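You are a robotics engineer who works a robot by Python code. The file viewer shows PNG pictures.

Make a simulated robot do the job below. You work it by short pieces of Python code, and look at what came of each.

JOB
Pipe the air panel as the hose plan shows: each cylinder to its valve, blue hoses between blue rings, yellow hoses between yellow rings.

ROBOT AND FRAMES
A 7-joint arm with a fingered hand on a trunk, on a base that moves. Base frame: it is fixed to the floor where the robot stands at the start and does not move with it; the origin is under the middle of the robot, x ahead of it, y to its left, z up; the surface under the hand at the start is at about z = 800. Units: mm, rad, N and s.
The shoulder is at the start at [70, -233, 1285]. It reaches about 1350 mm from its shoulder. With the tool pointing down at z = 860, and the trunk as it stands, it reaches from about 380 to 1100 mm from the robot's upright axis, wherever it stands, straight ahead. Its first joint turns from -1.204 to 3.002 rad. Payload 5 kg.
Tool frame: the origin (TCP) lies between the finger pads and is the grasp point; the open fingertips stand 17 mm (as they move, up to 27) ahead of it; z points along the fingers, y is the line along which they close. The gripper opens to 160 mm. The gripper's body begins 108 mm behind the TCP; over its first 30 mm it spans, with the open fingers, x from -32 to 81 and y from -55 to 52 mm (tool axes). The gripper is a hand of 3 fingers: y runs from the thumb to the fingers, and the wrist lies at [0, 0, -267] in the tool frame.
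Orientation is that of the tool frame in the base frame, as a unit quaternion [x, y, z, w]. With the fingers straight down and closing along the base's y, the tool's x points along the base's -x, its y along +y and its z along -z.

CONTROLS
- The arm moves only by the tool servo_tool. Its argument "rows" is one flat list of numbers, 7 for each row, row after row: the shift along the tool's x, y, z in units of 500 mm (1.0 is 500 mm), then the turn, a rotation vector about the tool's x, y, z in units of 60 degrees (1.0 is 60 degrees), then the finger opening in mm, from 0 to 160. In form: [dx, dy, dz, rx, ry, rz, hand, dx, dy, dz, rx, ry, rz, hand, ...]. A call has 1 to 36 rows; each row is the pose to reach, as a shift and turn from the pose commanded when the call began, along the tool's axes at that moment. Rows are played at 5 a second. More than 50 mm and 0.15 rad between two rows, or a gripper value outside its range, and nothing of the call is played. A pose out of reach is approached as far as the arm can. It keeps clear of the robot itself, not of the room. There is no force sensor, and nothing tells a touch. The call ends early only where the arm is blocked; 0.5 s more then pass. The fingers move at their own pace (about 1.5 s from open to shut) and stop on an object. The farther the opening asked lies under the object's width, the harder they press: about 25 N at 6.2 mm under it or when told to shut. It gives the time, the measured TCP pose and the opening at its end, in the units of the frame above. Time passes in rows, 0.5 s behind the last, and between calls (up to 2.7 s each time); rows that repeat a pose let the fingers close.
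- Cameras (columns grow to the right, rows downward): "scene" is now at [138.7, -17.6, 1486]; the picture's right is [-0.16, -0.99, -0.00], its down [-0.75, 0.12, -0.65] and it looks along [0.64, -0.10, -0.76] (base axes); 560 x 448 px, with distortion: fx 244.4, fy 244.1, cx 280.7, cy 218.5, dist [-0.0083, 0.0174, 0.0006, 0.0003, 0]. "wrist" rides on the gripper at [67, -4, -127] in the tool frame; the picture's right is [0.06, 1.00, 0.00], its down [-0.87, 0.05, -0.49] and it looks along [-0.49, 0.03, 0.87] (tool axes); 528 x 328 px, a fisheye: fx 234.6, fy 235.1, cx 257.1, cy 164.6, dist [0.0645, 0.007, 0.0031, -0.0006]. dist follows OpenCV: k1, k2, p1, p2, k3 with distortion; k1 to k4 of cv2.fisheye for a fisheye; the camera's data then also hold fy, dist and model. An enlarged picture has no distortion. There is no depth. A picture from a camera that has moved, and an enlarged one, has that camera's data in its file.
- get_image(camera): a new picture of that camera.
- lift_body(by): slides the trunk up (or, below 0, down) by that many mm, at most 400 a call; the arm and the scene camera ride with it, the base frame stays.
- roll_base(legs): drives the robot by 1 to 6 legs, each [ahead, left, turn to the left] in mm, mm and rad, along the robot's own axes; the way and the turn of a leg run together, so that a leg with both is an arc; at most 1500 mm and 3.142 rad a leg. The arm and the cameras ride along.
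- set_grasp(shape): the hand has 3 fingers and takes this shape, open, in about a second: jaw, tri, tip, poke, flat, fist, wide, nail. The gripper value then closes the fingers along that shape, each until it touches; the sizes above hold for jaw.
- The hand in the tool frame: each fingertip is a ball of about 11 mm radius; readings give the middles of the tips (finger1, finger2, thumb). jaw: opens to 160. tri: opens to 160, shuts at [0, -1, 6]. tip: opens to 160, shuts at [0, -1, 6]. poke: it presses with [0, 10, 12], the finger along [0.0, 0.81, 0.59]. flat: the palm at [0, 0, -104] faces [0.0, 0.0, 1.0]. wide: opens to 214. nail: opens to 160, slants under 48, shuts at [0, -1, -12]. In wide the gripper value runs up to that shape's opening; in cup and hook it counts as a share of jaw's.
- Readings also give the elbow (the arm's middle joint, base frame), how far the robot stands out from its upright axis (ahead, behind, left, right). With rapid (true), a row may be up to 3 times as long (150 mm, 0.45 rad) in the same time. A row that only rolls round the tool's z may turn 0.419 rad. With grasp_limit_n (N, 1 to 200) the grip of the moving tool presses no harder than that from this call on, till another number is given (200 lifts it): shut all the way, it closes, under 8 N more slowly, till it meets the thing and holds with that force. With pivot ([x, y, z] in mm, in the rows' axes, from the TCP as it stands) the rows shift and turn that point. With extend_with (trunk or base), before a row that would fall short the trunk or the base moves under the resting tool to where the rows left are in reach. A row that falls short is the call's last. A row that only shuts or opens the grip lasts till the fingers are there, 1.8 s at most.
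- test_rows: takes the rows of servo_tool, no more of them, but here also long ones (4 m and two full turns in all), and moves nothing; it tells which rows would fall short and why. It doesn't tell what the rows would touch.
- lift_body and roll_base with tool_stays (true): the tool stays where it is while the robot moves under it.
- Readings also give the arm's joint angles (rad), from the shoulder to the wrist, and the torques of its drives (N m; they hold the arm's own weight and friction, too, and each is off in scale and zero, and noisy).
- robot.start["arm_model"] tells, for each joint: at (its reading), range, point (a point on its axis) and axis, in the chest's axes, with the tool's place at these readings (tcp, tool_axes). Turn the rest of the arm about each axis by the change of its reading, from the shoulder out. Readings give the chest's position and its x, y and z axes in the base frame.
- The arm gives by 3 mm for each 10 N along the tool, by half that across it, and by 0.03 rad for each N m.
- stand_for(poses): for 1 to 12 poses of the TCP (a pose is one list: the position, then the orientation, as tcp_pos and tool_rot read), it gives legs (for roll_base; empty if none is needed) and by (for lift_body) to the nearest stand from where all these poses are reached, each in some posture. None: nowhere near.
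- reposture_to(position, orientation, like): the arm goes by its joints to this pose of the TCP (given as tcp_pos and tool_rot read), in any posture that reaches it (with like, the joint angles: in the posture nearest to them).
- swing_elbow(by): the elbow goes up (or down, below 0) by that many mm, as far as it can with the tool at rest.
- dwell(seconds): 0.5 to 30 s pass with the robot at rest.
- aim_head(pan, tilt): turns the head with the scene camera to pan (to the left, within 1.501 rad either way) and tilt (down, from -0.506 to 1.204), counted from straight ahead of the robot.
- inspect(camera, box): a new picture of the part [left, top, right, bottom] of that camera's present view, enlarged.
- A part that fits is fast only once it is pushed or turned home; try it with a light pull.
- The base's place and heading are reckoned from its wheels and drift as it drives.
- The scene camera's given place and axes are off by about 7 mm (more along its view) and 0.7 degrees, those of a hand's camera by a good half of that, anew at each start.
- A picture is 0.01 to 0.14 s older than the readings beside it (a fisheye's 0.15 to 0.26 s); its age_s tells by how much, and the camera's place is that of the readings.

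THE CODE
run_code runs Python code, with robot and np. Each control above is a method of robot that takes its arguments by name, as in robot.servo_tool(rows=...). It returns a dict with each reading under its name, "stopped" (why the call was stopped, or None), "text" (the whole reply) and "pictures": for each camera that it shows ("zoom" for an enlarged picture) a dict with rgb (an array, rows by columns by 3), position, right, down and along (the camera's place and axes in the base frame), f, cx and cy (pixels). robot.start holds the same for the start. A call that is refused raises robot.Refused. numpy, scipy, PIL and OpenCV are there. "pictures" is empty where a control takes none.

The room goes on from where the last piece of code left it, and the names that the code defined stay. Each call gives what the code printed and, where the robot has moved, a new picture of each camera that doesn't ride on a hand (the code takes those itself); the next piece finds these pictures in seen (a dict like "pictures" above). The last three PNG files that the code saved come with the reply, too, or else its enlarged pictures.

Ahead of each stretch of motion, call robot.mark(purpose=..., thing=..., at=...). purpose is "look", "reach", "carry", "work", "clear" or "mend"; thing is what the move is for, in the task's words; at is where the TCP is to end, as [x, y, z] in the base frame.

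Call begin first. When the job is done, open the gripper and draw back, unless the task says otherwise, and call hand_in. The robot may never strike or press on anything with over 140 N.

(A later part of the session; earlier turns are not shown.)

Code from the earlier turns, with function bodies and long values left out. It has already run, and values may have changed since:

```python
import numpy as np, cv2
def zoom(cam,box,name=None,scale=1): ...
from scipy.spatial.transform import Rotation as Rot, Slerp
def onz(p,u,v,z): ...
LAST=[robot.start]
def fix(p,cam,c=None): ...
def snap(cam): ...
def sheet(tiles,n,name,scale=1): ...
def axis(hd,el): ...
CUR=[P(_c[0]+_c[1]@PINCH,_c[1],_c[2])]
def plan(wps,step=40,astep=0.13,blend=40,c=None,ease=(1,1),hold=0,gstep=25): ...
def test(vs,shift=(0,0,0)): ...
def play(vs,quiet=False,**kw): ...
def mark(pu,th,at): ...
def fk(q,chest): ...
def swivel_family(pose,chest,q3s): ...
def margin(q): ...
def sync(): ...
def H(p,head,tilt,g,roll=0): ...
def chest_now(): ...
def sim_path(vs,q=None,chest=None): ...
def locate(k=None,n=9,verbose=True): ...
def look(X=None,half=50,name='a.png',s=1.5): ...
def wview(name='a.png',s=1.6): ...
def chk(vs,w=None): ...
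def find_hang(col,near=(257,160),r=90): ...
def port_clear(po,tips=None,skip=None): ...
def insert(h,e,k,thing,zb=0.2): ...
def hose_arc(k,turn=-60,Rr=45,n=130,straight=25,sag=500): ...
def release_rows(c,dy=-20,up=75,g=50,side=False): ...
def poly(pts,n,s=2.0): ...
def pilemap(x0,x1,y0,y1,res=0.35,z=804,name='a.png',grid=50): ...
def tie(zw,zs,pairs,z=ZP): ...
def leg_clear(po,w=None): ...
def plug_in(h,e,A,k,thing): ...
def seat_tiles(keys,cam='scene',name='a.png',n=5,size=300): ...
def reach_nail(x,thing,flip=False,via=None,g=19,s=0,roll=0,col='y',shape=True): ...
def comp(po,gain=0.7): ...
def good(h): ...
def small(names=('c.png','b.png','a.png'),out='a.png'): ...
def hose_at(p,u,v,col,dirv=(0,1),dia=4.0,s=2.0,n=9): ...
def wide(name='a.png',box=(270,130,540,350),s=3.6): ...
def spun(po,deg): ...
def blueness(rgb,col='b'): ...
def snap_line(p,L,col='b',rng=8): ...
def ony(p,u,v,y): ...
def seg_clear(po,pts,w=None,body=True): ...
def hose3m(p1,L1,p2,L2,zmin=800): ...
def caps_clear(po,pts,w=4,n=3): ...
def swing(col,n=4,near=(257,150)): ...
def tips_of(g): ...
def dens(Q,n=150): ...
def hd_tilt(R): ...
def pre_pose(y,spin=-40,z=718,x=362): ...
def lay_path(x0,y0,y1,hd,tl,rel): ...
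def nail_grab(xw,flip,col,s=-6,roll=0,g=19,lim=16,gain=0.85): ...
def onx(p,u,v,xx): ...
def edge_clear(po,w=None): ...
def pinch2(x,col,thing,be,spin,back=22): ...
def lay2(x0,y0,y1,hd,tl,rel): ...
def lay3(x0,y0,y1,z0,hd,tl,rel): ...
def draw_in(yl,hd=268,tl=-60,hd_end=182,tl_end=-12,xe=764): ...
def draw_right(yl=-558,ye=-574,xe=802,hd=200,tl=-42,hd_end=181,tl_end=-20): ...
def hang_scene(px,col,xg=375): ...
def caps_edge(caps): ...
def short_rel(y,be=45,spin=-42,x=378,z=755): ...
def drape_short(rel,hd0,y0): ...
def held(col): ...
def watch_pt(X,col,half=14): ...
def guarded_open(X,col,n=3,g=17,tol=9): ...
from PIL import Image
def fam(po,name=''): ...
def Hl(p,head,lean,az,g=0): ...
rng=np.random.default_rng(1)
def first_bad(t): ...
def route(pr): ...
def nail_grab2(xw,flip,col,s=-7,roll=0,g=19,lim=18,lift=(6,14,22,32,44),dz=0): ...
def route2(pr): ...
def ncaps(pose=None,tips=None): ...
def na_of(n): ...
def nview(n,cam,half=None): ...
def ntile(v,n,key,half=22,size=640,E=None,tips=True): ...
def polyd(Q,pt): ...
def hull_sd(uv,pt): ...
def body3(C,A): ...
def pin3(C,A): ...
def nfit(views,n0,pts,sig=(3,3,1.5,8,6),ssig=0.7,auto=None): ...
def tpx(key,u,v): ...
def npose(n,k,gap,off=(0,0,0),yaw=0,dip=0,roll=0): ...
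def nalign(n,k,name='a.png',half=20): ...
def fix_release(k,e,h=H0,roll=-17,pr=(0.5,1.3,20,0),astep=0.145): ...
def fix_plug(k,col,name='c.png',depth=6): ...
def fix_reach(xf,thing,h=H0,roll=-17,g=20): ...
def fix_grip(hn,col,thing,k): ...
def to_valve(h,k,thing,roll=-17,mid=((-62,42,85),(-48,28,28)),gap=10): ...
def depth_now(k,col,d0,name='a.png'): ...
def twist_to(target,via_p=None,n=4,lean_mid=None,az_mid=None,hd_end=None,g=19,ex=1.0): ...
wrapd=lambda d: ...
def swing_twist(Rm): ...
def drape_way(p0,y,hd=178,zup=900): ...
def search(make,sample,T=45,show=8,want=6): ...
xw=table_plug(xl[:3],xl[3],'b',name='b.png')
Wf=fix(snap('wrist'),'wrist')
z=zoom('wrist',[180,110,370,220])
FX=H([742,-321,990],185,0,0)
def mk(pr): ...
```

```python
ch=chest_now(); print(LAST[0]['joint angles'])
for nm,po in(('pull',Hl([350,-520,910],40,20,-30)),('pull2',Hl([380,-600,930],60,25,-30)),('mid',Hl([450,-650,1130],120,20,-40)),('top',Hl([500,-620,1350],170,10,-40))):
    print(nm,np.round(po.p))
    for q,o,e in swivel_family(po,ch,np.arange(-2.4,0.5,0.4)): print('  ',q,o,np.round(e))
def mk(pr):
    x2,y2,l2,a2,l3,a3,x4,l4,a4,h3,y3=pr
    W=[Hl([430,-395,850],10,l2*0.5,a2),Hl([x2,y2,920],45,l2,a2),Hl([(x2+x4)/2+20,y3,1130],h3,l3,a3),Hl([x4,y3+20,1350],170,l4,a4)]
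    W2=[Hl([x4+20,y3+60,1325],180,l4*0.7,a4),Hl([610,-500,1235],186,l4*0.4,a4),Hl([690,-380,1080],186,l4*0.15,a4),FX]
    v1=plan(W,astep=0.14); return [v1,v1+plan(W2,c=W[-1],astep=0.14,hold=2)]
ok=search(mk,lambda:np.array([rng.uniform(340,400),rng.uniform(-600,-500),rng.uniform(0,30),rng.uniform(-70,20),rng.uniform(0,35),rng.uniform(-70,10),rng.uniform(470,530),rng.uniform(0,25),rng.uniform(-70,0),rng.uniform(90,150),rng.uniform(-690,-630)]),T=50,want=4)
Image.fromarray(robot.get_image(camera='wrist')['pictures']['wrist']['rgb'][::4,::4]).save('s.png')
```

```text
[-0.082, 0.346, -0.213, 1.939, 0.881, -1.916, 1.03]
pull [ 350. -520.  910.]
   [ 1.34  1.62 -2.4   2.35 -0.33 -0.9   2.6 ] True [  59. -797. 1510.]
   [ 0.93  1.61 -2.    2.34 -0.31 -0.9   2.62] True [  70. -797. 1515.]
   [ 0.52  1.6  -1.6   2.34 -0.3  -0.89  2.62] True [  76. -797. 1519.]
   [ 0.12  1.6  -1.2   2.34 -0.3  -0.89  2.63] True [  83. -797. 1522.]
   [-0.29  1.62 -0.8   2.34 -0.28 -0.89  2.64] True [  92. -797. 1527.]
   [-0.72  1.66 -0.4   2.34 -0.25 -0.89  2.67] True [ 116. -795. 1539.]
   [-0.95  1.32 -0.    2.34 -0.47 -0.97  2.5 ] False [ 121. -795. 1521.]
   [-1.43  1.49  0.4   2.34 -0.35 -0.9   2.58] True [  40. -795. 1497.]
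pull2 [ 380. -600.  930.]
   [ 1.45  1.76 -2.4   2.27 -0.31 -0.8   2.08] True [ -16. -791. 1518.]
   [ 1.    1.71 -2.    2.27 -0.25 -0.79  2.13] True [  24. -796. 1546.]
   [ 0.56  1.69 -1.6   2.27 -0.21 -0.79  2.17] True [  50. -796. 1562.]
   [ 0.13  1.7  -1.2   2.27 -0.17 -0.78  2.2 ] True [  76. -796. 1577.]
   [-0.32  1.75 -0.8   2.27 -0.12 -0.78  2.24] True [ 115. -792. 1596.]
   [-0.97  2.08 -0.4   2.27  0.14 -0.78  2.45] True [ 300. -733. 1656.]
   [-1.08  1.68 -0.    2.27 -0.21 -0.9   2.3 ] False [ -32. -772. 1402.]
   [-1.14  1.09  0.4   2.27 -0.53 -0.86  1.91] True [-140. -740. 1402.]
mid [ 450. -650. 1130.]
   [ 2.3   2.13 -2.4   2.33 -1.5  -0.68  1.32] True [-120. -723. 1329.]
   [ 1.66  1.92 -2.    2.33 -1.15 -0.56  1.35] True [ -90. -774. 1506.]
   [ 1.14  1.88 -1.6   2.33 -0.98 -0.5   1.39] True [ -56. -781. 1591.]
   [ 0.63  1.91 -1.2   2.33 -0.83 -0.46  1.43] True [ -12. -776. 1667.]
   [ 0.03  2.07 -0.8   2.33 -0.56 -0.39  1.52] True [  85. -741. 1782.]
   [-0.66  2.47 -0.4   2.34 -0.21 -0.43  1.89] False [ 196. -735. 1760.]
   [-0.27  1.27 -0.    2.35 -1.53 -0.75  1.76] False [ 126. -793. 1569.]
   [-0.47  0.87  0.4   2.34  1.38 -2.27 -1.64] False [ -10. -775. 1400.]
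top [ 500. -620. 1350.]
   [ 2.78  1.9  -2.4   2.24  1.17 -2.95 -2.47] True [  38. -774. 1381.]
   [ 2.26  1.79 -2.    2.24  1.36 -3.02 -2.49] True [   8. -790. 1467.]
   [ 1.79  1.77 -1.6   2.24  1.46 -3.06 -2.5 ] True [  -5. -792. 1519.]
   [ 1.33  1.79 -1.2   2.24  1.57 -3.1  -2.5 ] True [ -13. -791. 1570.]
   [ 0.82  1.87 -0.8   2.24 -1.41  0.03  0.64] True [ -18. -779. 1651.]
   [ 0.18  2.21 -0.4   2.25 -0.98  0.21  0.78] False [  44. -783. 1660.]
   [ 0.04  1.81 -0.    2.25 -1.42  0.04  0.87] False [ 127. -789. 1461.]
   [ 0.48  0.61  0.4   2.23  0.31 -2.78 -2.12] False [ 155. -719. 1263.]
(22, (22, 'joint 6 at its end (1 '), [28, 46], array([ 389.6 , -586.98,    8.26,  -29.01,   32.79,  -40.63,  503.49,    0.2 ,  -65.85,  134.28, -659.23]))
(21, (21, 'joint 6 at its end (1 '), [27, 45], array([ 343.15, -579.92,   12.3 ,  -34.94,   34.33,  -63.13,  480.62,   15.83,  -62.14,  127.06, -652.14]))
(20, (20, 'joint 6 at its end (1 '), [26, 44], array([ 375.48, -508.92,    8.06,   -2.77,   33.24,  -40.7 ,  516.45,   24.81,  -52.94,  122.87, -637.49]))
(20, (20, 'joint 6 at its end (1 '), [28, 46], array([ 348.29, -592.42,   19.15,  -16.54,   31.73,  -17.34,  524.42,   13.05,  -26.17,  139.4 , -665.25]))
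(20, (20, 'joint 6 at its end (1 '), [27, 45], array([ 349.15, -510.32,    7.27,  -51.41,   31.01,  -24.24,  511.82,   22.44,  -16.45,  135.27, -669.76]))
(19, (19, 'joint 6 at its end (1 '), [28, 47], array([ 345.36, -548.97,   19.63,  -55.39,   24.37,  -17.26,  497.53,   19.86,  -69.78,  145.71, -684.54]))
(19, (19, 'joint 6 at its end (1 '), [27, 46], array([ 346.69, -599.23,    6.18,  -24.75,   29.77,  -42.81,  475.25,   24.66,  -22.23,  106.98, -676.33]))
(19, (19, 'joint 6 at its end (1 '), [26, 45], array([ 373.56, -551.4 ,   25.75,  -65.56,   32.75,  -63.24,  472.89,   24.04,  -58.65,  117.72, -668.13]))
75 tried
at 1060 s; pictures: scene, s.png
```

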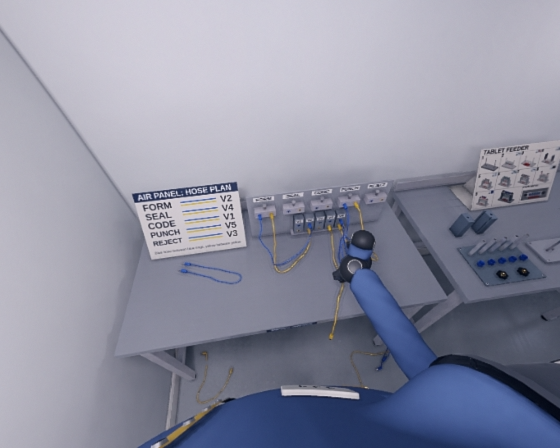

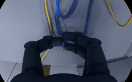

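```python
def mk(pr):
    x2,y2,l2,a2,l3,a3,x4,l4,a4,h3,y3,l5=pr
    W=[Hl([430,-395,850],10,l2*0.5,a2),Hl([x2,y2,920],45,l2,a2),Hl([(x2+x4)/2+20,y3,1130],h3,l3,a3),Hl([x4,y3+20,1345],170,l4,a4)]
    W2=[Hl([x4+25,y3+60,1315],180,(l4+l5)/2,a4),Hl([620,-500,1225],186,l5,a4),Hl([690,-380,1080],186,l5*0.4,a4),FX]
    v1=plan(W,astep=0.14); return [v1,v1+plan(W2,c=W[-1],astep=0.14,hold=2)]
ok=search(mk,lambda:np.array([rng.uniform(340,400),rng.uniform(-600,-500),rng.uniform(5,35),rng.uniform(-70,20),rng.uniform(20,45),rng.uniform(-70,20),rng.uniform(470,530),rng.uniform(30,65),rng.uniform(-70,30),rng.uniform(100,150),rng.uniform(-690,-620),rng.uniform(10,45)]),T=55,want=4)
Image.fromarray(robot.get_image(camera='wrist')['pictures']['wrist']['rgb'][::4,::4]).save('s.png')
```

```text
(63, (23, 'joint 4, 6 at its end '), [29, 48], array([ 341.37, -578.32,   22.51,  -52.73,   36.5 ,  -26.42,  519.13,   64.4 ,  -64.38,  136.87, -685.76,   28.78]))
(27, (27, 'joint 4 at its end (1 '), [27, 46], array([ 391.62, -569.48,   18.88,  -46.87,   38.4 ,  -56.07,  517.83,   54.23,  -50.85,  137.99, -684.72,   25.07]))
(25, (25, 'joint 4, 6 at its end '), [28, 46], array([ 348.96, -528.38,   22.57,  -18.99,   42.66,  -62.19,  525.06,   39.82,  -44.62,  134.23, -661.08,   14.69]))
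(25, (25, 'joint 6 at its end (1 '), [28, 46], array([ 345.91, -583.25,   20.41,  -60.05,   37.54,  -42.86,  498.57,   44.44,  -32.66,  141.95, -687.25,   40.72]))
(25, (25, 'joint 4 at its end (1 '), [29, 48], array([ 345.5 , -587.6 ,   10.86,    7.35,   44.46,  -55.65,  502.77,   50.8 ,  -50.48,  136.3 , -657.82,   18.51]))
(24, (24, 'joint 6 at its end (1 '), [29, 47], array([ 356.54, -575.14,   25.27,  -12.64,   36.89,  -43.63,  505.67,   34.22,    6.45,  147.  , -636.44,   35.6 ]))
(24, (24, 'joint 4, 6 at its end '), [26, 44], array([ 346.33, -518.43,   12.88,  -60.32,   44.5 ,  -38.74,  514.87,   42.72,  -40.93,  127.17, -673.69,   18.55]))
(24, (24, 'joint 4, 6 at its end '), [28, 47], array([ 370.65, -505.19,   18.55,  -51.03,   34.37,  -40.95,  476.89,   52.01,  -26.55,  147.79, -663.11,   15.35]))
67 tried
at 1060 s; pictures: scene, s.png
```

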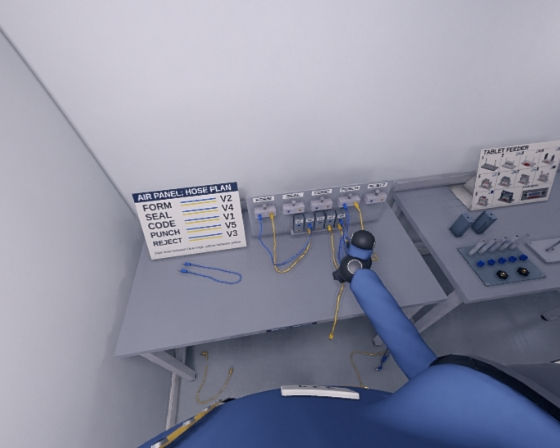

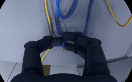

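```python
for nm,po in(('pull',Hl([370,-370,890],40,20,0)),('pull b',Hl([370,-330,900],70,25,10)),('mid',Hl([400,-170,1050],120,15,10)),('mid2',Hl([470,-40,1200],160,15,20)),('top',Hl([530,20,1345],190,15,20))):
    print(nm,np.round(po.p))
    for q,o,e in swivel_family(po,ch,np.arange(-2.4,0.1,0.4)): print('  ',q,o,np.round(e))
def mk(pr):
    x2,y2,l2,a2,l3,a3,x4,l4,a4,h3,y3,l5=pr
    W=[Hl([440,-370,845],15,l2*0.5,a2),Hl([x2,y2,910],60,l2,a2),Hl([(x2+x4)/2,y3,1100],h3,l3,a3),Hl([x4,y3+130,1345],190,l4,a4)]
    W2=[Hl([x4,y3+40,1320],195,(l4+l5)/2,a4),Hl([590,-200,1225],190,l5,a4),Hl([690,-290,1080],186,l5*0.4,a4),FX]
    v1=plan(W,astep=0.14); return [v1,v1+plan(W2,c=W[-1],astep=0.14,hold=2)]
ok=search(mk,lambda:np.array([rng.uniform(340,400),rng.uniform(-380,-250),rng.uniform(5,40),rng.uniform(-60,30),rng.uniform(0,40),rng.uniform(-60,40),rng.uniform(500,560),rng.uniform(0,35),rng.uniform(-30,40),rng.uniform(110,160),rng.uniform(-160,-50),rng.uniform(0,15)]),T=50,want=4)
Image.fromarray(robot.get_image(camera='wrist')['pictures']['wrist']['rgb'][::4,::4]).save('s.png')
```

```text
pull [ 370. -370.  890.]
   [ 1.25  1.33 -2.4   2.39 -0.15 -0.96  2.74] True [ 209. -774. 1460.]
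   [ 0.89  1.39 -2.    2.39 -0.21 -0.97  2.69] True [ 164. -780. 1438.]
   [ 0.51  1.4  -1.6   2.39 -0.25 -0.97  2.66] True [ 131. -782. 1421.]
   [ 0.14  1.39 -1.2   2.39 -0.29 -0.98  2.62] True [ 100. -781. 1404.]
   [-0.22  1.34 -0.8   2.39 -0.34 -0.99  2.57] True [  59. -775. 1380.]
   [-0.55  1.2  -0.4   2.39 -0.45 -1.01  2.48] True [ -16. -752. 1333.]
   [-0.72  0.71 -0.    2.39 -0.76 -1.1   2.21] True [-185. -599. 1190.]
pull b [ 370. -330.  900.]
   [ 1.21  1.3  -2.4   2.42  0.08 -0.97  2.07] True [ 223. -768. 1448.]
   [ 0.85  1.36 -2.    2.42  0.02 -0.97  2.01] True [ 170. -776. 1425.]
   [ 0.48  1.38 -1.6   2.42 -0.03 -0.97  1.97] True [ 133. -778. 1407.]
   [ 0.1   1.36 -1.2   2.42 -0.08 -0.97  1.93] True [  97. -777. 1389.]
   [-0.26  1.31 -0.8   2.42 -0.14 -0.98  1.88] True [  50. -770. 1364.]
   [-0.58  1.15 -0.4   2.42 -0.27 -0.99  1.78] True [ -37. -740. 1313.]
   [-0.75  0.62 -0.    2.42 -0.61 -1.05  1.51] True [-214. -562. 1176.]
mid [ 400. -170. 1050.]
   [ 1.62  0.83 -2.4   2.62 -1.01 -0.9   2.61] True [ 464. -633. 1529.]
   [ 1.26  1.   -2.    2.62 -1.28 -0.94  2.58] True [ 380. -688. 1420.]
   [ 0.88  1.04 -1.6   2.62 -1.49 -0.97  2.57] True [ 310. -701. 1336.]
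   [ 0.51  1.01 -1.2   2.62  1.45 -2.14 -0.57] True [ 239. -691. 1256.]
   [ 0.14  0.87 -0.8   2.62  1.15 -2.1  -0.55] True [ 148. -646. 1161.]
   [-0.19  0.48 -0.4   2.62  0.58 -2.05 -0.46] True [   7. -482. 1035.]
   [-0.36 -0.41 -0.    2.62 -0.65 -2.06 -0.17] True [ -80.   -9. 1042.]
mid2 [ 470.  -40. 1200.]
   [ 2.2   0.36 -2.4   2.55 -0.78 -0.34  2.25] True [ 515. -411. 1828.]
   [ 1.78  0.64 -2.    2.55 -1.24 -0.41  2.2 ] True [ 532. -540. 1620.]
   [ 1.37  0.71 -1.6   2.55  1.55 -2.66 -0.95] True [ 508. -573. 1446.]
   [ 0.96  0.66 -1.2   2.55  1.2  -2.6  -0.94] True [ 457. -549. 1280.]
   [ 0.54  0.42 -0.8   2.55  0.72 -2.53 -0.88] True [ 361. -440. 1103.]
   [ 0.1  -0.24 -0.4   2.55 -0.25 -2.5  -0.69] True [ 157.  -85. 1002.]
   [-0.18 -1.44 -0.    2.55  1.5  -0.47  2.54] False [ 154.  306. 1666.]
top [ 530.   20. 1345.]
   [ 2.6   0.22 -2.4   2.4  -0.56  0.13  1.77] True [ 376. -330. 1997.]
   [ 2.18  0.51 -2.    2.4  -1.09  0.02  1.67] True [ 493. -478. 1814.]
   [ 1.76  0.59 -1.6   2.4  -1.48 -0.09  1.64] True [ 546. -516. 1630.]
   [ 1.35  0.53 -1.2   2.4   1.28 -2.94 -1.49] True [ 561. -488. 1441.]
   [ 0.93  0.28 -0.8   2.4   0.77 -2.82 -1.42] True [ 522. -362. 1231.]
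   [ 0.48 -0.41 -0.4   2.4  -0.21 -2.75 -1.16] True [ 332.    3. 1101.]
   [ 0.15 -1.61 -0.    2.4   1.55 -0.1   2.15] False [ 169.  291. 1363.]
(15, (15, 'joint 4, 6 at its end '), [29, 48], array([ 384.38, -332.  ,   17.03,    7.05,    1.55,   17.67,  534.86,   24.91,   23.84,  153.03,  -65.85,    4.24]))
(15, (15, 'joint 4 at its end (1 '), [30, 50], array([ 383.1 , -279.33,   37.24,  -43.64,   28.33,    4.57,  515.76,   34.14,    3.39,  157.44,  -53.1 ,   13.5 ]))
(15, (15, 'joint 4, 6 at its end '), [30, 48], array([ 370.5 , -376.9 ,    8.84,   16.17,   26.38,  -41.78,  544.83,   16.65,  -20.56,  156.48, -147.59,    0.3 ]))
(14, (14, 'joint 4, 6 at its end '), [29, 48], array([ 364.82, -255.58,   17.45,  -42.27,   33.25,  -38.22,  537.41,   21.19,  -18.79,  149.64,  -89.31,    1.43]))
(13, (13, 'joint 4, 6 at its end '), [29, 47], array([ 344.62, -288.51,    7.16,  -34.81,   34.29,  -49.53,  512.42,   12.81,   -5.75,  150.65, -151.43,    6.34]))
(13, (13, 'joint 6 at its end (1 '), [27, 46], array([ 394.29, -309.95,   12.39,  -49.4 ,    0.96,   29.26,  555.33,    3.3 ,   17.73,  124.76,  -63.88,   14.49]))
(13, (13, 'joint 4 at its end (1 '), [31, 49], array([ 379.32, -332.8 ,   22.78,    6.56,   27.55,  -34.04,  512.36,   20.1 ,   29.77,  158.35, -146.79,   11.02]))
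(13, (13, 'joint 4 at its end (1 '), [29, 48], array([ 355.68, -345.72,   23.59,   23.94,   11.66,  -47.68,  519.24,   10.84,   32.36,  143.26,  -80.33,    6.51]))
73 tried
at 1060 s; pictures: scene, s.png
```

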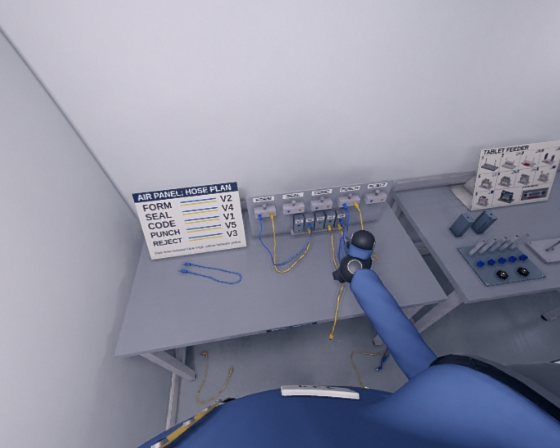

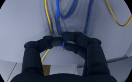

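```python
for l,a in((20,0),(15,-20),(25,-10)):
    W=[Hl([450,-372,842],12,l*0.5,a),Hl([365,-400,880],45,l,a)]
    vs=plan(W,astep=0.14,step=32,hold=1); t=test(vs); print(l,a,len(vs),t[:150])
    if t.startswith('every'): break
assert t.startswith('every')
mark('carry','blue hose for V4',FX); play(vs,grasp_limit_n=20); held('b'); wview('a.png',1.4); pilemap(380,830,-560,-200,res=0.55,name='b.png');
```

```text
20 0 11 would fall short: row 10, 11 (row 10: the arm would meet the robot's body; short by 5.0 mm and 0.035 rad; another posture of the arm reaches the last 
15 -20 11 every row is in reach
t 1062.8 n 11 pinch [ 363.69 -397.42  881.5 ] err [-1.31  2.58  1.5 ] [-0.17 -0.02 -0.14] w 0.3 q [-0.52  0.08  0.12  2.36  0.88 -1.62 -0.14] elb [-172. -282. 1030.] 
held frac 0.12 w 0.3
at 1063 s; pictures: scene, a.png, b.png
```

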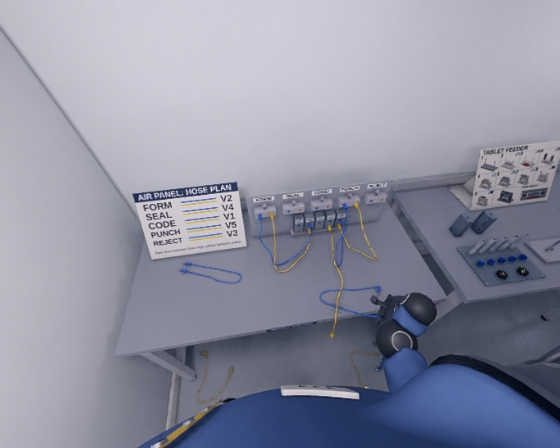

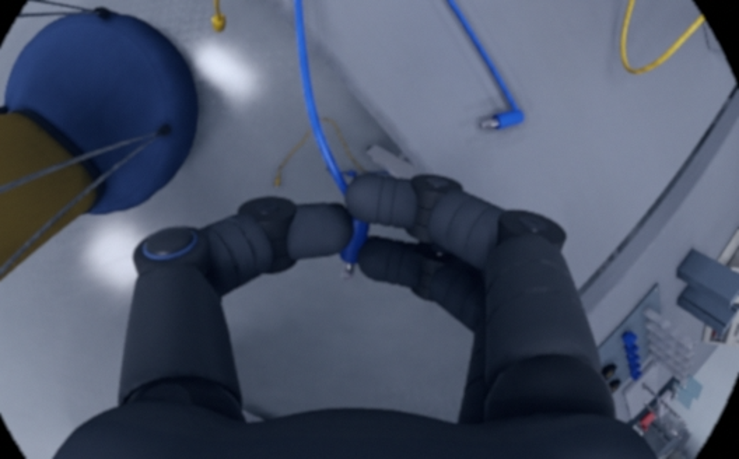

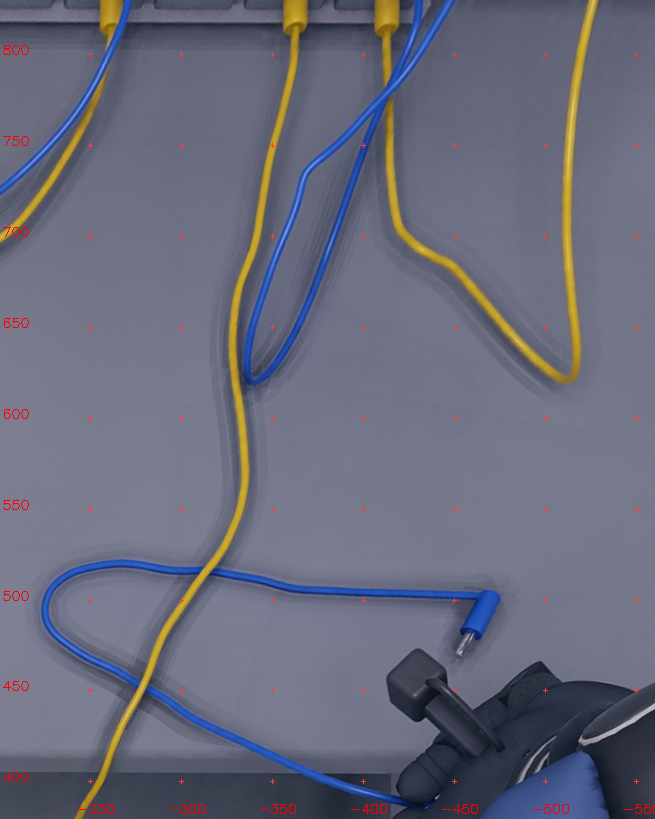

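```python
sync(); c=CUR[0]
def mk(pr):
    y1,l1,a1,h1,l2,a2,h2,l3,z3,x2=pr
    W=[Hl([400,y1,895],h1,l1,a1),Hl([x2,y1+10,1060],h2,l2,a2),Hl([630,-450,z3],170,l3,a2),Hl([700,-350,1070],185,l3*0.3,a2),FX]
    return [plan(W,astep=0.14,hold=2)]
ok=search(mk,lambda:np.array([rng.uniform(-610,-550),rng.uniform(10,40),rng.uniform(-70,10),rng.uniform(40,60),rng.uniform(5,45),rng.uniform(-70,10),rng.uniform(90,130),rng.uniform(0,30),rng.uniform(1110,1190),rng.uniform(520,570)]),T=50,want=5)
Image.fromarray(robot.get_image(camera='wrist')['pictures']['wrist']['rgb'][::4,::4]).save('s.png')
```

```text
(20, (20, 'joint 6 at its end (1 '), [31], array([-595.83,   25.4 ,  -26.34,   43.  ,   39.56,  -34.53,  105.93,   17.58, 1157.3 ,  536.94]))
(20, (20, 'joint 6 at its end (1 '), [31], array([-594.95,   25.2 ,    7.65,   50.43,   38.21,  -26.78,  125.47,   15.36, 1171.89,  525.75]))
(20, (20, 'joint 6 at its end (1 '), [30], array([-574.19,   10.87,  -21.59,   52.5 ,   42.1 ,  -56.94,  127.32,   26.7 , 1155.09,  523.69]))
(20, (20, 'joint 6 at its end (1 '), [30], array([-551.57,   20.86,   -7.34,   47.59,   37.02,  -54.1 ,  118.94,   27.59, 1136.29,  521.86]))
(19, (19, 'joint 6 at its end (1 '), [31], array([-603.77,   26.59,  -35.99,   43.15,   31.7 ,  -57.13,  118.13,   18.23, 1128.61,  523.34]))
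(19, (19, 'the arm would meet the'), [29], array([-583.05,   23.23,  -53.63,   56.22,   43.1 ,    1.93,  112.7 ,   26.25, 1113.54,  535.91]))
(18, (18, 'joint 6 at its end (1 '), [29], array([-595.73,   20.24,    2.88,   59.21,   31.21,  -39.13,  124.72,   16.43, 1117.  ,  537.71]))
(18, (18, 'the arm would meet the'), [31], array([-587.08,   23.15,  -37.2 ,   41.43,   41.12,   -1.93,  105.99,   26.78, 1179.8 ,  564.09]))
77 tried
at 1063 s; pictures: scene, s.png
```

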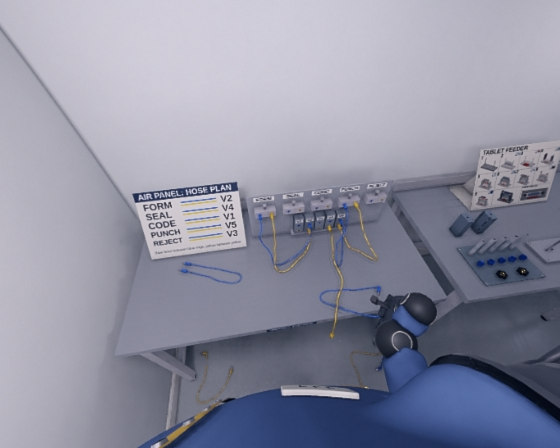

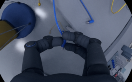

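```python
def null_up(q,po,dz=600,ch=None):
    ch=ch or chest_now(); q=np.array(q,float); out=[]; z0=fk(q,ch)[2][3][2]
    for it in range(120):
        pp,RR,pts,axs=fk(q,ch); J=np.vstack([np.cross(axs,pp-pts).T,axs.T*300]); nv=np.linalg.svd(J)[2][-1]
        gz=np.cross(axs[:3],pts[3]-pts[:3])[:,2]@nv[:3]; e=np.r_[po.tcp-pp,Rot.from_matrix(po.R@RR.T).as_rotvec()*300]
        out.append((q.copy(),pts[3]))
        if (margin(q)<0.02 and it>3) or pts[3][2]-z0>dz: break
        q=q+0.06*nv*np.sign(gz)+np.linalg.pinv(J)@e
    return out
for po in(Hl([540,-560,980],80,40,-25),Hl([560,-540,1000],100,40,-15),Hl([600,-500,1050],110,45,-15),Hl([480,-590,930],60,35,-30)):
    vs=plan([Hl([410,-570,895],45,25,-25),po],astep=0.14); sp=sim_path(vs); o=null_up(sp[-1][0],po)
    print(np.round(po.p),test(vs)[:120]); 
    for q,e in o[::max(1,len(o)//4)]+[o[-1]]: print('    ',q,np.round(e))
Image.fromarray(robot.get_image(camera='wrist')['pictures']['wrist']['rgb'][::4,::4]).save('s.png')
```

```text
[ 540. -560.  980.] would fall short: row 8, 9, 10, 11 (row 8: the arm would meet the robot's body; short by 20.0 mm and 0.087 rad; another 
     [ 0.44 -0.38  1.03  2.21  1.33 -1.42 -2.33] [ 311.  -53. 1063.]
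     [ 0.49 -0.4   1.08  2.21  1.33 -1.41 -2.39] [ 330.  -46. 1077.]
     [ 0.5  -0.4   1.1   2.21  1.36 -1.4  -2.44] [ 338.  -47. 1081.]
     [ 0.52 -0.4   1.11  2.21  1.39 -1.4  -2.49] [ 345.  -48. 1085.]
     [ 0.54 -0.4   1.13  2.21  1.42 -1.4  -2.53] [ 354.  -49. 1090.]
     [ 0.54 -0.4   1.13  2.21  1.42 -1.4  -2.53] [ 354.  -49. 1090.]
[ 560. -540. 1000.] every row is in reach
     [ 0.21 -0.28  0.77  2.23  1.08 -1.59 -2.1 ] [ 206. -104. 1007.]
     [ 0.23 -0.31  0.81  2.23  0.98 -1.59 -2.06] [ 216.  -87. 1014.]
     [ 0.25 -0.34  0.86  2.23  0.89 -1.58 -2.02] [ 226.  -73. 1021.]
     [ 0.28 -0.37  0.9   2.24  0.79 -1.57 -1.97] [ 235.  -59. 1029.]
     [ 0.29 -0.38  0.92  2.24  0.75 -1.57 -1.95] [ 240.  -53. 1033.]
[ 600. -500. 1050.] every row is in reach
     [ 0.21 -0.31  0.65  2.29  1.11 -1.54 -2.22] [ 212.  -87. 1013.]
     [ 0.22 -0.32  0.67  2.29  1.06 -1.53 -2.21] [ 216.  -77. 1017.]
     [ 0.23 -0.34  0.69  2.29  1.01 -1.53 -2.18] [ 220.  -69. 1021.]
     [ 0.24 -0.36  0.71  2.29  0.96 -1.53 -2.16] [ 224.  -61. 1025.]
     [ 0.25 -0.37  0.73  2.29  0.92 -1.52 -2.14] [ 227.  -53. 1028.]
     [ 0.26 -0.39  0.75  2.29  0.87 -1.52 -2.11] [ 231.  -46. 1032.]
     [ 0.26 -0.39  0.75  2.29  0.87 -1.52 -2.11] [ 231.  -46. 1032.]
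[ 480. -590.  930.] would fall short: row 7, 8, 9 (row 7: the arm would meet the robot's body; short by 21.0 mm and 0.087 rad; another postu
     [ 0.45 -0.38  1.17  2.17  1.26 -1.4  -2.04] [ 311.  -61. 1060.]
     [ 0.64 -0.38  1.37  2.17  1.36 -1.35 -2.35] [ 392.  -62. 1111.]
     [ 0.87 -0.35  1.62  2.17  1.32 -1.28 -2.58] [ 476.  -75. 1186.]
     [ 1.1  -0.28  1.88  2.18  1.22 -1.21 -2.77] [ 550. -112. 1277.]
     [ 1.31 -0.16  2.13  2.18  1.08 -1.15 -2.94] [ 602. -179. 1376.]
     [ 1.37 -0.11  2.19  2.18  1.04 -1.13 -2.99] [ 611. -203. 1404.]
at 1063 s; pictures: scene, s.png
```

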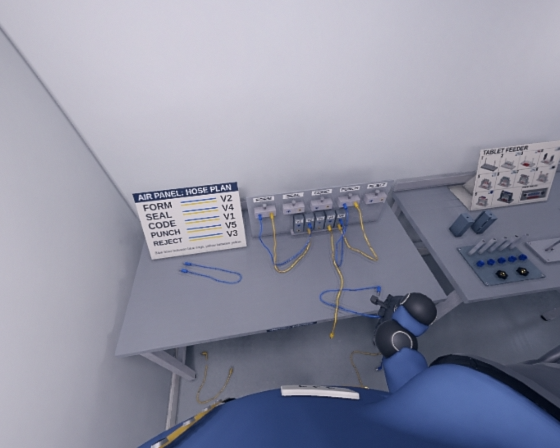

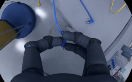

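```python
for po in(CUR[0],Hl([385,-420,885],45,25,-15),Hl([400,-440,885],45,30,0),Hl([400,-470,885],45,28,10),Hl([410,-520,885],45,28,20),Hl([410,-560,885],45,25,30)):
    vs=plan([po.mv([0,0,1])],astep=0.14); sp=sim_path(vs); o=null_up(sp[-1][0],po)
    print(np.round(po.p),test(vs)[:120]); 
    for q,e in o[::max(1,len(o)//3)]+[o[-1]]: print('    ',q,np.round(e))
Image.fromarray(robot.get_image(camera='wrist')['pictures']['wrist']['rgb'][::4,::4]).save('s.png')
```

```text
[ 364. -397.  882.] every row is in reach
     [-0.51  0.09  0.11  2.36  0.88 -1.63 -0.12] [-172. -288. 1028.]
     [-0.51  0.19  0.02  2.35  1.06 -1.64 -0.17] [-167. -343. 1035.]
     [-0.5   0.31 -0.08  2.35  1.25 -1.66 -0.21] [-155. -401. 1046.]
     [-0.47  0.42 -0.18  2.34  1.43 -1.68 -0.24] [-135. -458. 1060.]
     [-0.47  0.45 -0.21  2.34  1.47 -1.68 -0.24] [-129. -472. 1064.]
[ 385. -420.  885.] would fall short: row 2, 3 (row 2: the arm would meet the robot's body; short by 8.0 mm and 0.035 rad; another posture o
     [-0.23 -0.34  0.5   2.34  1.33 -1.53 -1.16] [ -20.  -65. 1006.]
     [-0.2  -0.38  0.54  2.33  1.3  -1.52 -1.18] [  -7.  -46. 1010.]
     [-0.19 -0.4   0.56  2.34  1.25 -1.52 -1.16] [  -1.  -36. 1013.]
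     [-0.18 -0.42  0.59  2.34  1.2  -1.52 -1.15] [   5.  -25. 1017.]
     [-0.17 -0.44  0.61  2.34  1.16 -1.51 -1.13] [  11.  -16. 1020.]
     [-0.17 -0.44  0.61  2.34  1.16 -1.51 -1.13] [  11.  -16. 1020.]
[ 400. -440.  885.] would fall short: row 2, 3, 4 (row 2: the arm would meet the robot's body; short by 9.0 mm and 0.052 rad; another postur
     [-0.1  -0.35  0.71  2.28  1.39 -1.74 -1.37] [  45.  -63. 1000.]
     [-0.07 -0.38  0.75  2.28  1.35 -1.73 -1.38] [  57.  -51. 1004.]
     [-0.05 -0.4   0.78  2.28  1.31 -1.73 -1.37] [  67.  -41. 1007.]
     [-0.03 -0.42  0.81  2.28  1.27 -1.72 -1.36] [  76.  -31. 1011.]
     [-0.01 -0.44  0.84  2.28  1.23 -1.72 -1.35] [  86.  -22. 1015.]
     [-0.01 -0.44  0.84  2.28  1.23 -1.72 -1.35] [  86.  -22. 1015.]
[ 400. -470.  885.] would fall short: row 2, 3, 4 (row 2: the arm would meet the robot's body; short by 7.0 mm and 0.017 rad; another postur
     [-0.11 -0.26  0.73  2.23  1.2  -1.87 -1.13] [  33. -115.  987.]
     [-0.08 -0.3   0.79  2.23  1.11 -1.85 -1.12] [ 53. -93. 991.]
     [-0.04 -0.34  0.85  2.24  1.02 -1.84 -1.1 ] [ 71. -74. 997.]
     [-0.   -0.37  0.91  2.24  0.93 -1.83 -1.08] [  90.  -57. 1003.]
     [ 0.02 -0.39  0.94  2.24  0.89 -1.83 -1.06] [ 100.  -49. 1006.]
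[ 410. -520.  885.] every row is in reach
     [ 0.01 -0.22  0.91  2.14  0.93 -1.98 -1.01] [  94. -139.  982.]
     [ 0.1  -0.3   1.05  2.15  0.71 -1.95 -0.95] [ 143. -101.  995.]
     [ 0.21 -0.35  1.2   2.16  0.48 -1.93 -0.87] [ 192.  -74. 1012.]
     [ 0.29 -0.38  1.32  2.16  0.31 -1.92 -0.81] [ 231.  -59. 1028.]
[ 410. -560.  885.] would fall short: row 6, 7 (row 6: the arm would meet the robot's body; short by 12.0 mm and 0.017 rad; another posture 
     [ 0.19 -0.24  1.16  2.08  0.39 -2.01 -0.73] [ 184. -136.  995.]
     [ 0.21 -0.25  1.19  2.08  0.35 -2.01 -0.72] [ 194. -132.  998.]
     [ 0.23 -0.25  1.22  2.08  0.3  -2.01 -0.7 ] [ 204. -127. 1001.]
     [ 0.25 -0.26  1.25  2.08  0.26 -2.01 -0.68] [ 214. -123. 1005.]
     [ 0.27 -0.27  1.28  2.08  0.21 -2.01 -0.66] [ 223. -120. 1008.]
     [ 0.27 -0.27  1.28  2.08  0.21 -2.01 -0.66] [ 223. -120. 1008.]
at 1063 s; pictures: scene, s.png
```

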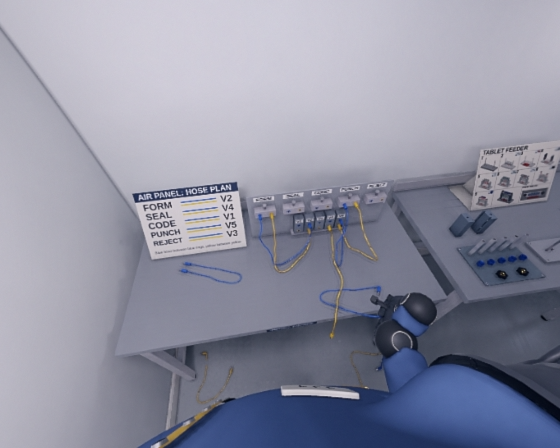

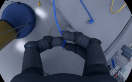

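```python
def mk(pr):
    y1,l1,a1,h1,l2,a2,h2,h3,a3=pr
    W=[Hl([405,y1,895],h1,l1,a1),Hl([530,y1+50,1000],h2,l2,a2),Hl([650,-400,1080],h3,50,a3)]
    return [plan(W,astep=0.14)]
ok=search(mk,lambda:np.array([rng.uniform(-590,-550),rng.uniform(10,30),rng.uniform(-60,-10),rng.uniform(40,60),rng.uniform(25,45),rng.uniform(-60,-10),rng.uniform(70,110),rng.uniform(120,150),rng.uniform(-25,-5)]),T=40,want=6)
Image.fromarray(robot.get_image(camera='wrist')['pictures']['wrist']['rgb'][::4,::4]).save('s.png')
```

```text
(99, (99, ''), [18], array([-567.74,   12.98,  -11.67,   55.63,   29.  ,  -25.12,  105.03,  131.82,  -23.95]))
(99, (99, ''), [18], array([-579.95,   24.56,  -16.01,   44.71,   27.46,  -21.17,   70.81,  123.94,  -17.99]))
(99, (99, ''), [19], array([-556.83,   24.55,  -52.2 ,   42.43,   41.61,  -42.55,  107.15,  129.43,  -22.82]))
(99, (99, ''), [19], array([-584.71,   15.08,  -47.74,   50.36,   31.93,  -32.49,   92.22,  149.72,  -14.99]))
(99, (99, ''), [19], array([-569.27,   14.02,  -15.56,   48.85,   32.5 ,  -51.67,   79.48,  139.35,  -19.09]))
(99, (99, ''), [19], array([-579.8 ,   16.38,  -26.27,   47.56,   28.37,  -36.43,   78.46,  140.48,  -16.51]))
(18, (18, 'the arm would meet the'), [20], array([-588.62,   10.64,  -11.49,   50.35,   25.55,  -57.86,   95.22,  143.25,   -7.43]))
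(17, (17, 'the arm would meet the'), [19], array([-585.02,   19.78,  -46.49,   58.13,   42.9 ,  -51.87,  109.78,  135.84,   -7.18]))
19 tried
at 1063 s; pictures: scene, s.png
```

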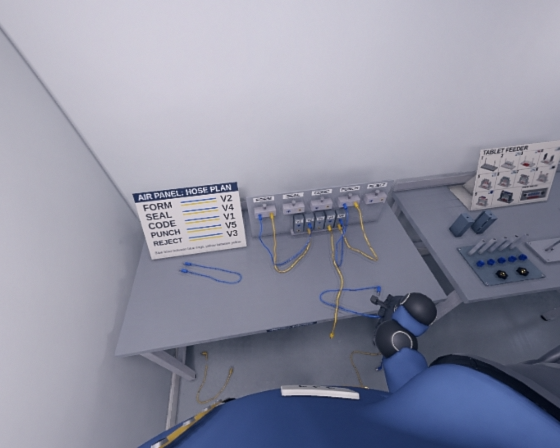

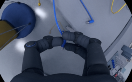

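```python
vs=mk([-578,16,-26,48,30,-35,80,130,-26])[0]; assert chk(vs,5)
play(vs); held('b'); wview('a.png',1.4); look(np.array([560,-430,850]),60,'b.png',1.5)
o=null_up(LAST[0]['joint angles'],CUR[0])
for q,e in o[::max(1,len(o)//4)]+[o[-1]]: print('    ',q,np.round(e))
```

```text
n 18 face 123 edge 73 wrist 274 q [ 0.06  0.98 -0.57  2.33  0.28 -1.47 -0.07] every row is in reach
t 1067.7 n 18 pinch [ 650.39 -403.74 1080.41] err [ 0.39 -3.74  0.41] [ 0.37 -0.    0.23] w 0.3 q [ 0.04  0.99 -0.53  2.35  0.16 -1.48  0.04] elb [ 118. -692. 1214.] 
held frac 0.20 w 0.3
     [ 0.04  0.99 -0.53  2.35  0.16 -1.48  0.04] [ 112. -695. 1214.]
     [ 0.2   1.06 -0.81  2.33  0.54 -1.48 -0.17] [ 153. -712. 1248.]
     [ 0.41  1.1  -1.11  2.32  0.88 -1.49 -0.35] [ 198. -721. 1281.]
     [ 0.67  1.11 -1.45  2.31  1.18 -1.51 -0.49] [ 248. -721. 1316.]
     [ 0.95  1.08 -1.81  2.3   1.45 -1.53 -0.59] [ 304. -714. 1356.]
     [ 0.95  1.08 -1.81  2.3   1.45 -1.53 -0.59] [ 304. -714. 1356.]
at 1068 s; pictures: scene, a.png, b.png
```

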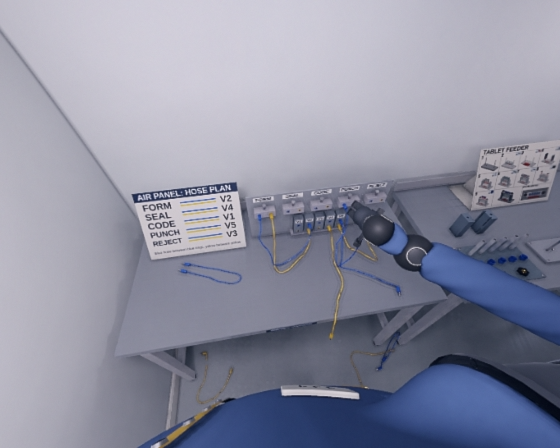

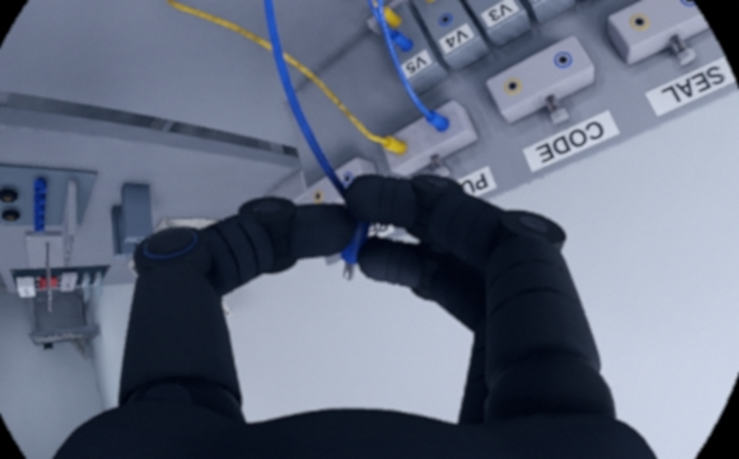

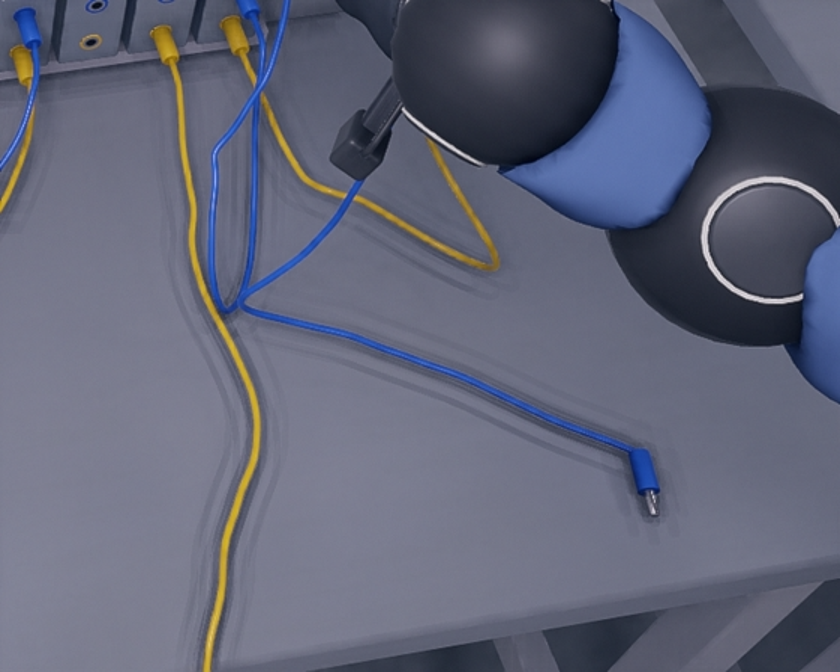

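```python
sync()
def mk(pr):
    l1,a1,l2,a2,z1=pr
    W=[Hl([680,-370,z1],150,l1,a1),Hl([715,-335,1035],175,l2,a2),FX]
    return [plan(W,astep=0.13,hold=2)]
ok=search(mk,lambda:np.array([rng.uniform(30,55),rng.uniform(-10,50),rng.uniform(10,40),rng.uniform(10,80),rng.uniform(1040,1080)]),T=30,want=6)
Image.fromarray(robot.get_image(camera='wrist')['pictures']['wrist']['rgb'][::4,::4]).save('s.png')
```

```text
(99, (99, ''), [16], array([  42.01,   11.02,   12.83,   70.46, 1044.97]))
(99, (99, ''), [16], array([  46.27,    4.77,   35.6 ,   16.93, 1055.33]))
(99, (99, ''), [18], array([  50.82,   24.49,   18.91,   70.22, 1078.89]))
(99, (99, ''), [18], array([  52.45,   23.62,   30.69,   56.65, 1075.29]))
(99, (99, ''), [19], array([  50.32,   28.7 ,   37.27,   72.47, 1056.04]))
(99, (99, ''), [19], array([  52.29,   31.79,   19.5 ,   65.04, 1051.1 ]))
(12, (12, 'joint 6 at its end (1 '), [16], array([  37.48,   -4.72,   34.85,   28.41, 1077.84]))
(10, (10, 'joint 6 at its end (1 '), [15], array([  36.6 ,   -0.8 ,   13.58,   19.54, 1054.82]))
19 tried
at 1073 s; pictures: scene, s.png
```

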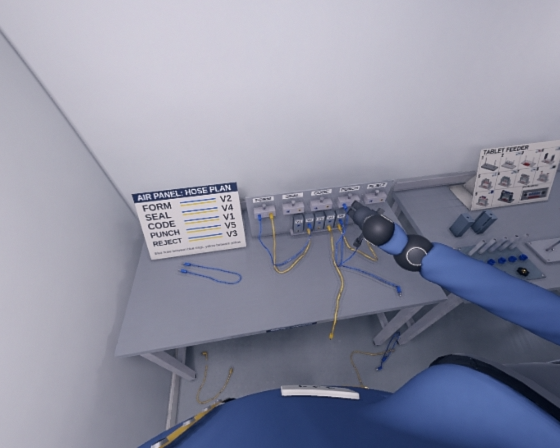

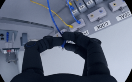

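```python
vs=mk([48,14,24,50,1055])[0]; assert chk(vs,5)
play(vs); held('b'); wview('b.png',1.4)
n0=np.array([-7,-0.5,-6.2,8,3.])
vw=nview(n0,'wrist'); vsn=nview(n0,'scene')
sheet([ntile(vw,n0,'w',size=700,tips=False),ntile(vsn,n0,'s',half=30,size=700)],2,'a.png'); print(LAST[0]['fingertips'])
```

```text
n 17 face 13 edge 170 wrist 233 q [ 0.52 -0.33  0.7   1.73 -1.02 -2.25 -1.3 ] every row is in reach
t 1082.0 n 17 pinch [ 743.04 -320.79  988.09] err [ 1.04  0.21 -1.91] [-0.12  0.26 -0.1 ] w 0.3 q [ 1.23  0.84 -1.45  1.7  -1.47 -0.25  0.75] elb [ 454. -627. 1405.] 
held frac 0.12 w 0.3
[[14.8, 3.9, -12.3], [-15.7, 11.4, -10.8], [-0.3, -12.7, -13.1]]
at 1082 s; pictures: scene, b.png, a.png
```

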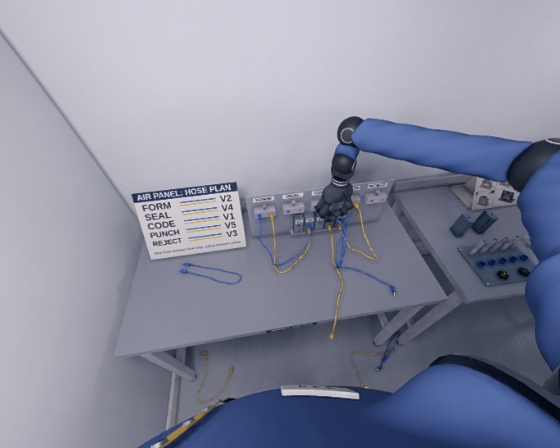

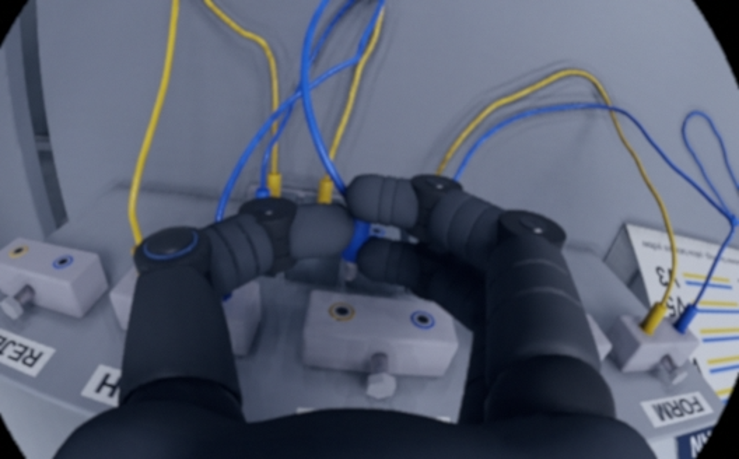

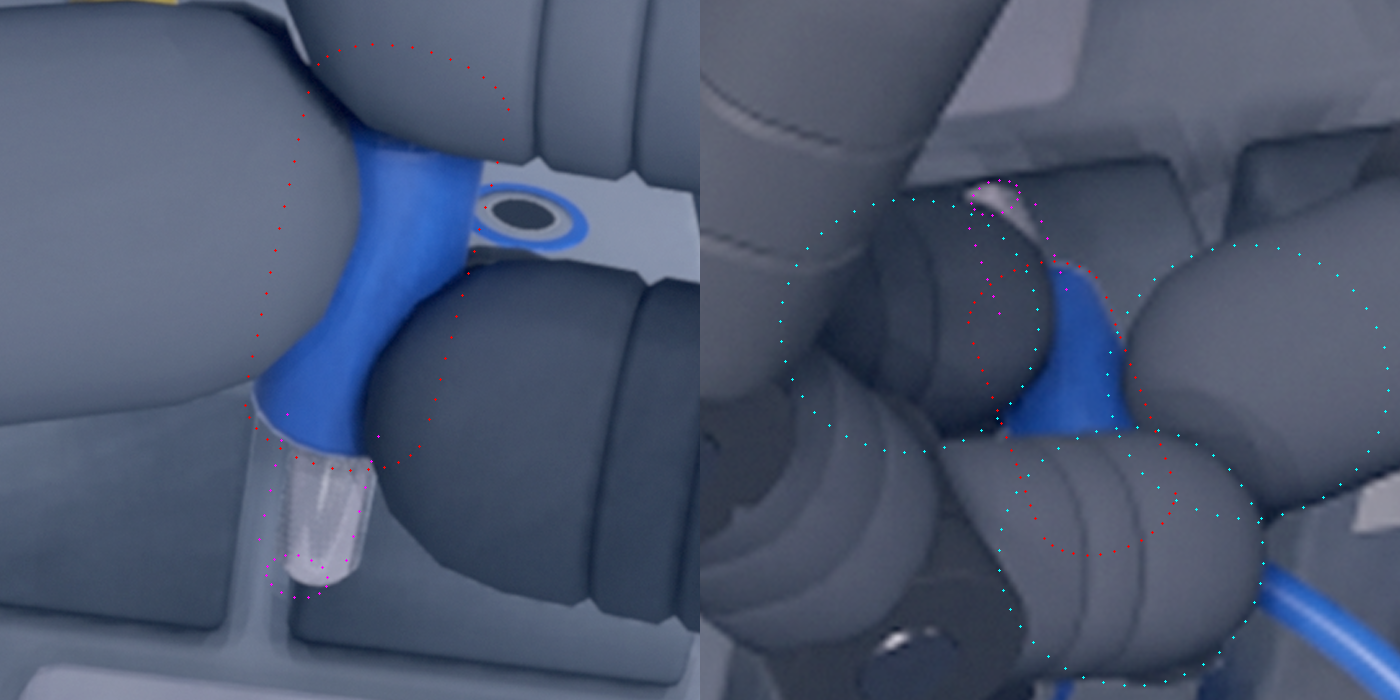

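```python
pts=[(0,'p',*tpx('w',u,v)) for u,v in((286,460),(284,540),(377,470),(362,555),(320,587),(297,578),(345,580))]
pts+=[(0,'b',*tpx('w',u,v)) for u,v in((253,388),(257,410),(275,433),(305,451),(335,457),(360,457),(483,160),(476,205),(468,255))]
pts+=[(1,'b',*tpx('s',u-700,v)) for u,v in((1100,290),(1113,335),(1125,385),(1133,425),(1055,262),(1080,267),(1005,432))]
pts+=[(1,'p',*tpx('s',u-700,v)) for u,v in((990,183),(966,195),(1025,205),(1040,240))]
n=nfit([vw,vsn],[-6,-0.5,-6.2,5,3],pts,sig=(3,3,0.8,8,4))
def fix_near(n,k='CODEy',gap=3):
    p,Rm,o=locate(k); d=p-CUR[0].p; print('true - commanded',d)
    tg=npose(n,k,gap).mv(-d*0.6); vs=plan([tg.mv([-14,0,0]),tg],step=14,blend=8,hold=2); t=test(vs+[tg.mv([10,0,0])]); print(t); assert t.startswith('every')
    play(vs); return nalign(n,k)
e,A,vw=fix_near(n)
```

```text
n [-6.61 -0.64 -5.55  4.97  3.39  0.08  0.62] sd [0.53 0.07 0.73 0.26 0.53] rms 1.85 tip [-32.47  -2.89  -4.01]
rings ['CODEy', 'CODEb', 'V3b'] hand shift [ 0.22 -0.92  1.01] turn [-0.01 -0.05 -0.05] rms 0.27
true - commanded [ 1.62 -0.24 -1.12]
every row is in reach
t 1084.3 n 6 pinch [ 770.14 -323.4   980.76] err [ 0.87 -1.87 -0.82] [-0.33 -0.22 -0.27] w 0.3 q [ 1.31  0.83 -1.59  1.68 -1.34 -0.26  0.74] elb [ 462. -623. 1432.] 
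rings ['CODEy', 'V4b', 'SEALb', 'V1y'] hand shift [ 0.65  1.43 -0.74] turn [-0.04  0.04  0.  ] rms 0.82
tip - hole [-2.4  -0.44 -0.81] axis [ 1. -0.  0.]
at 1086 s; pictures: scene, a.png
```

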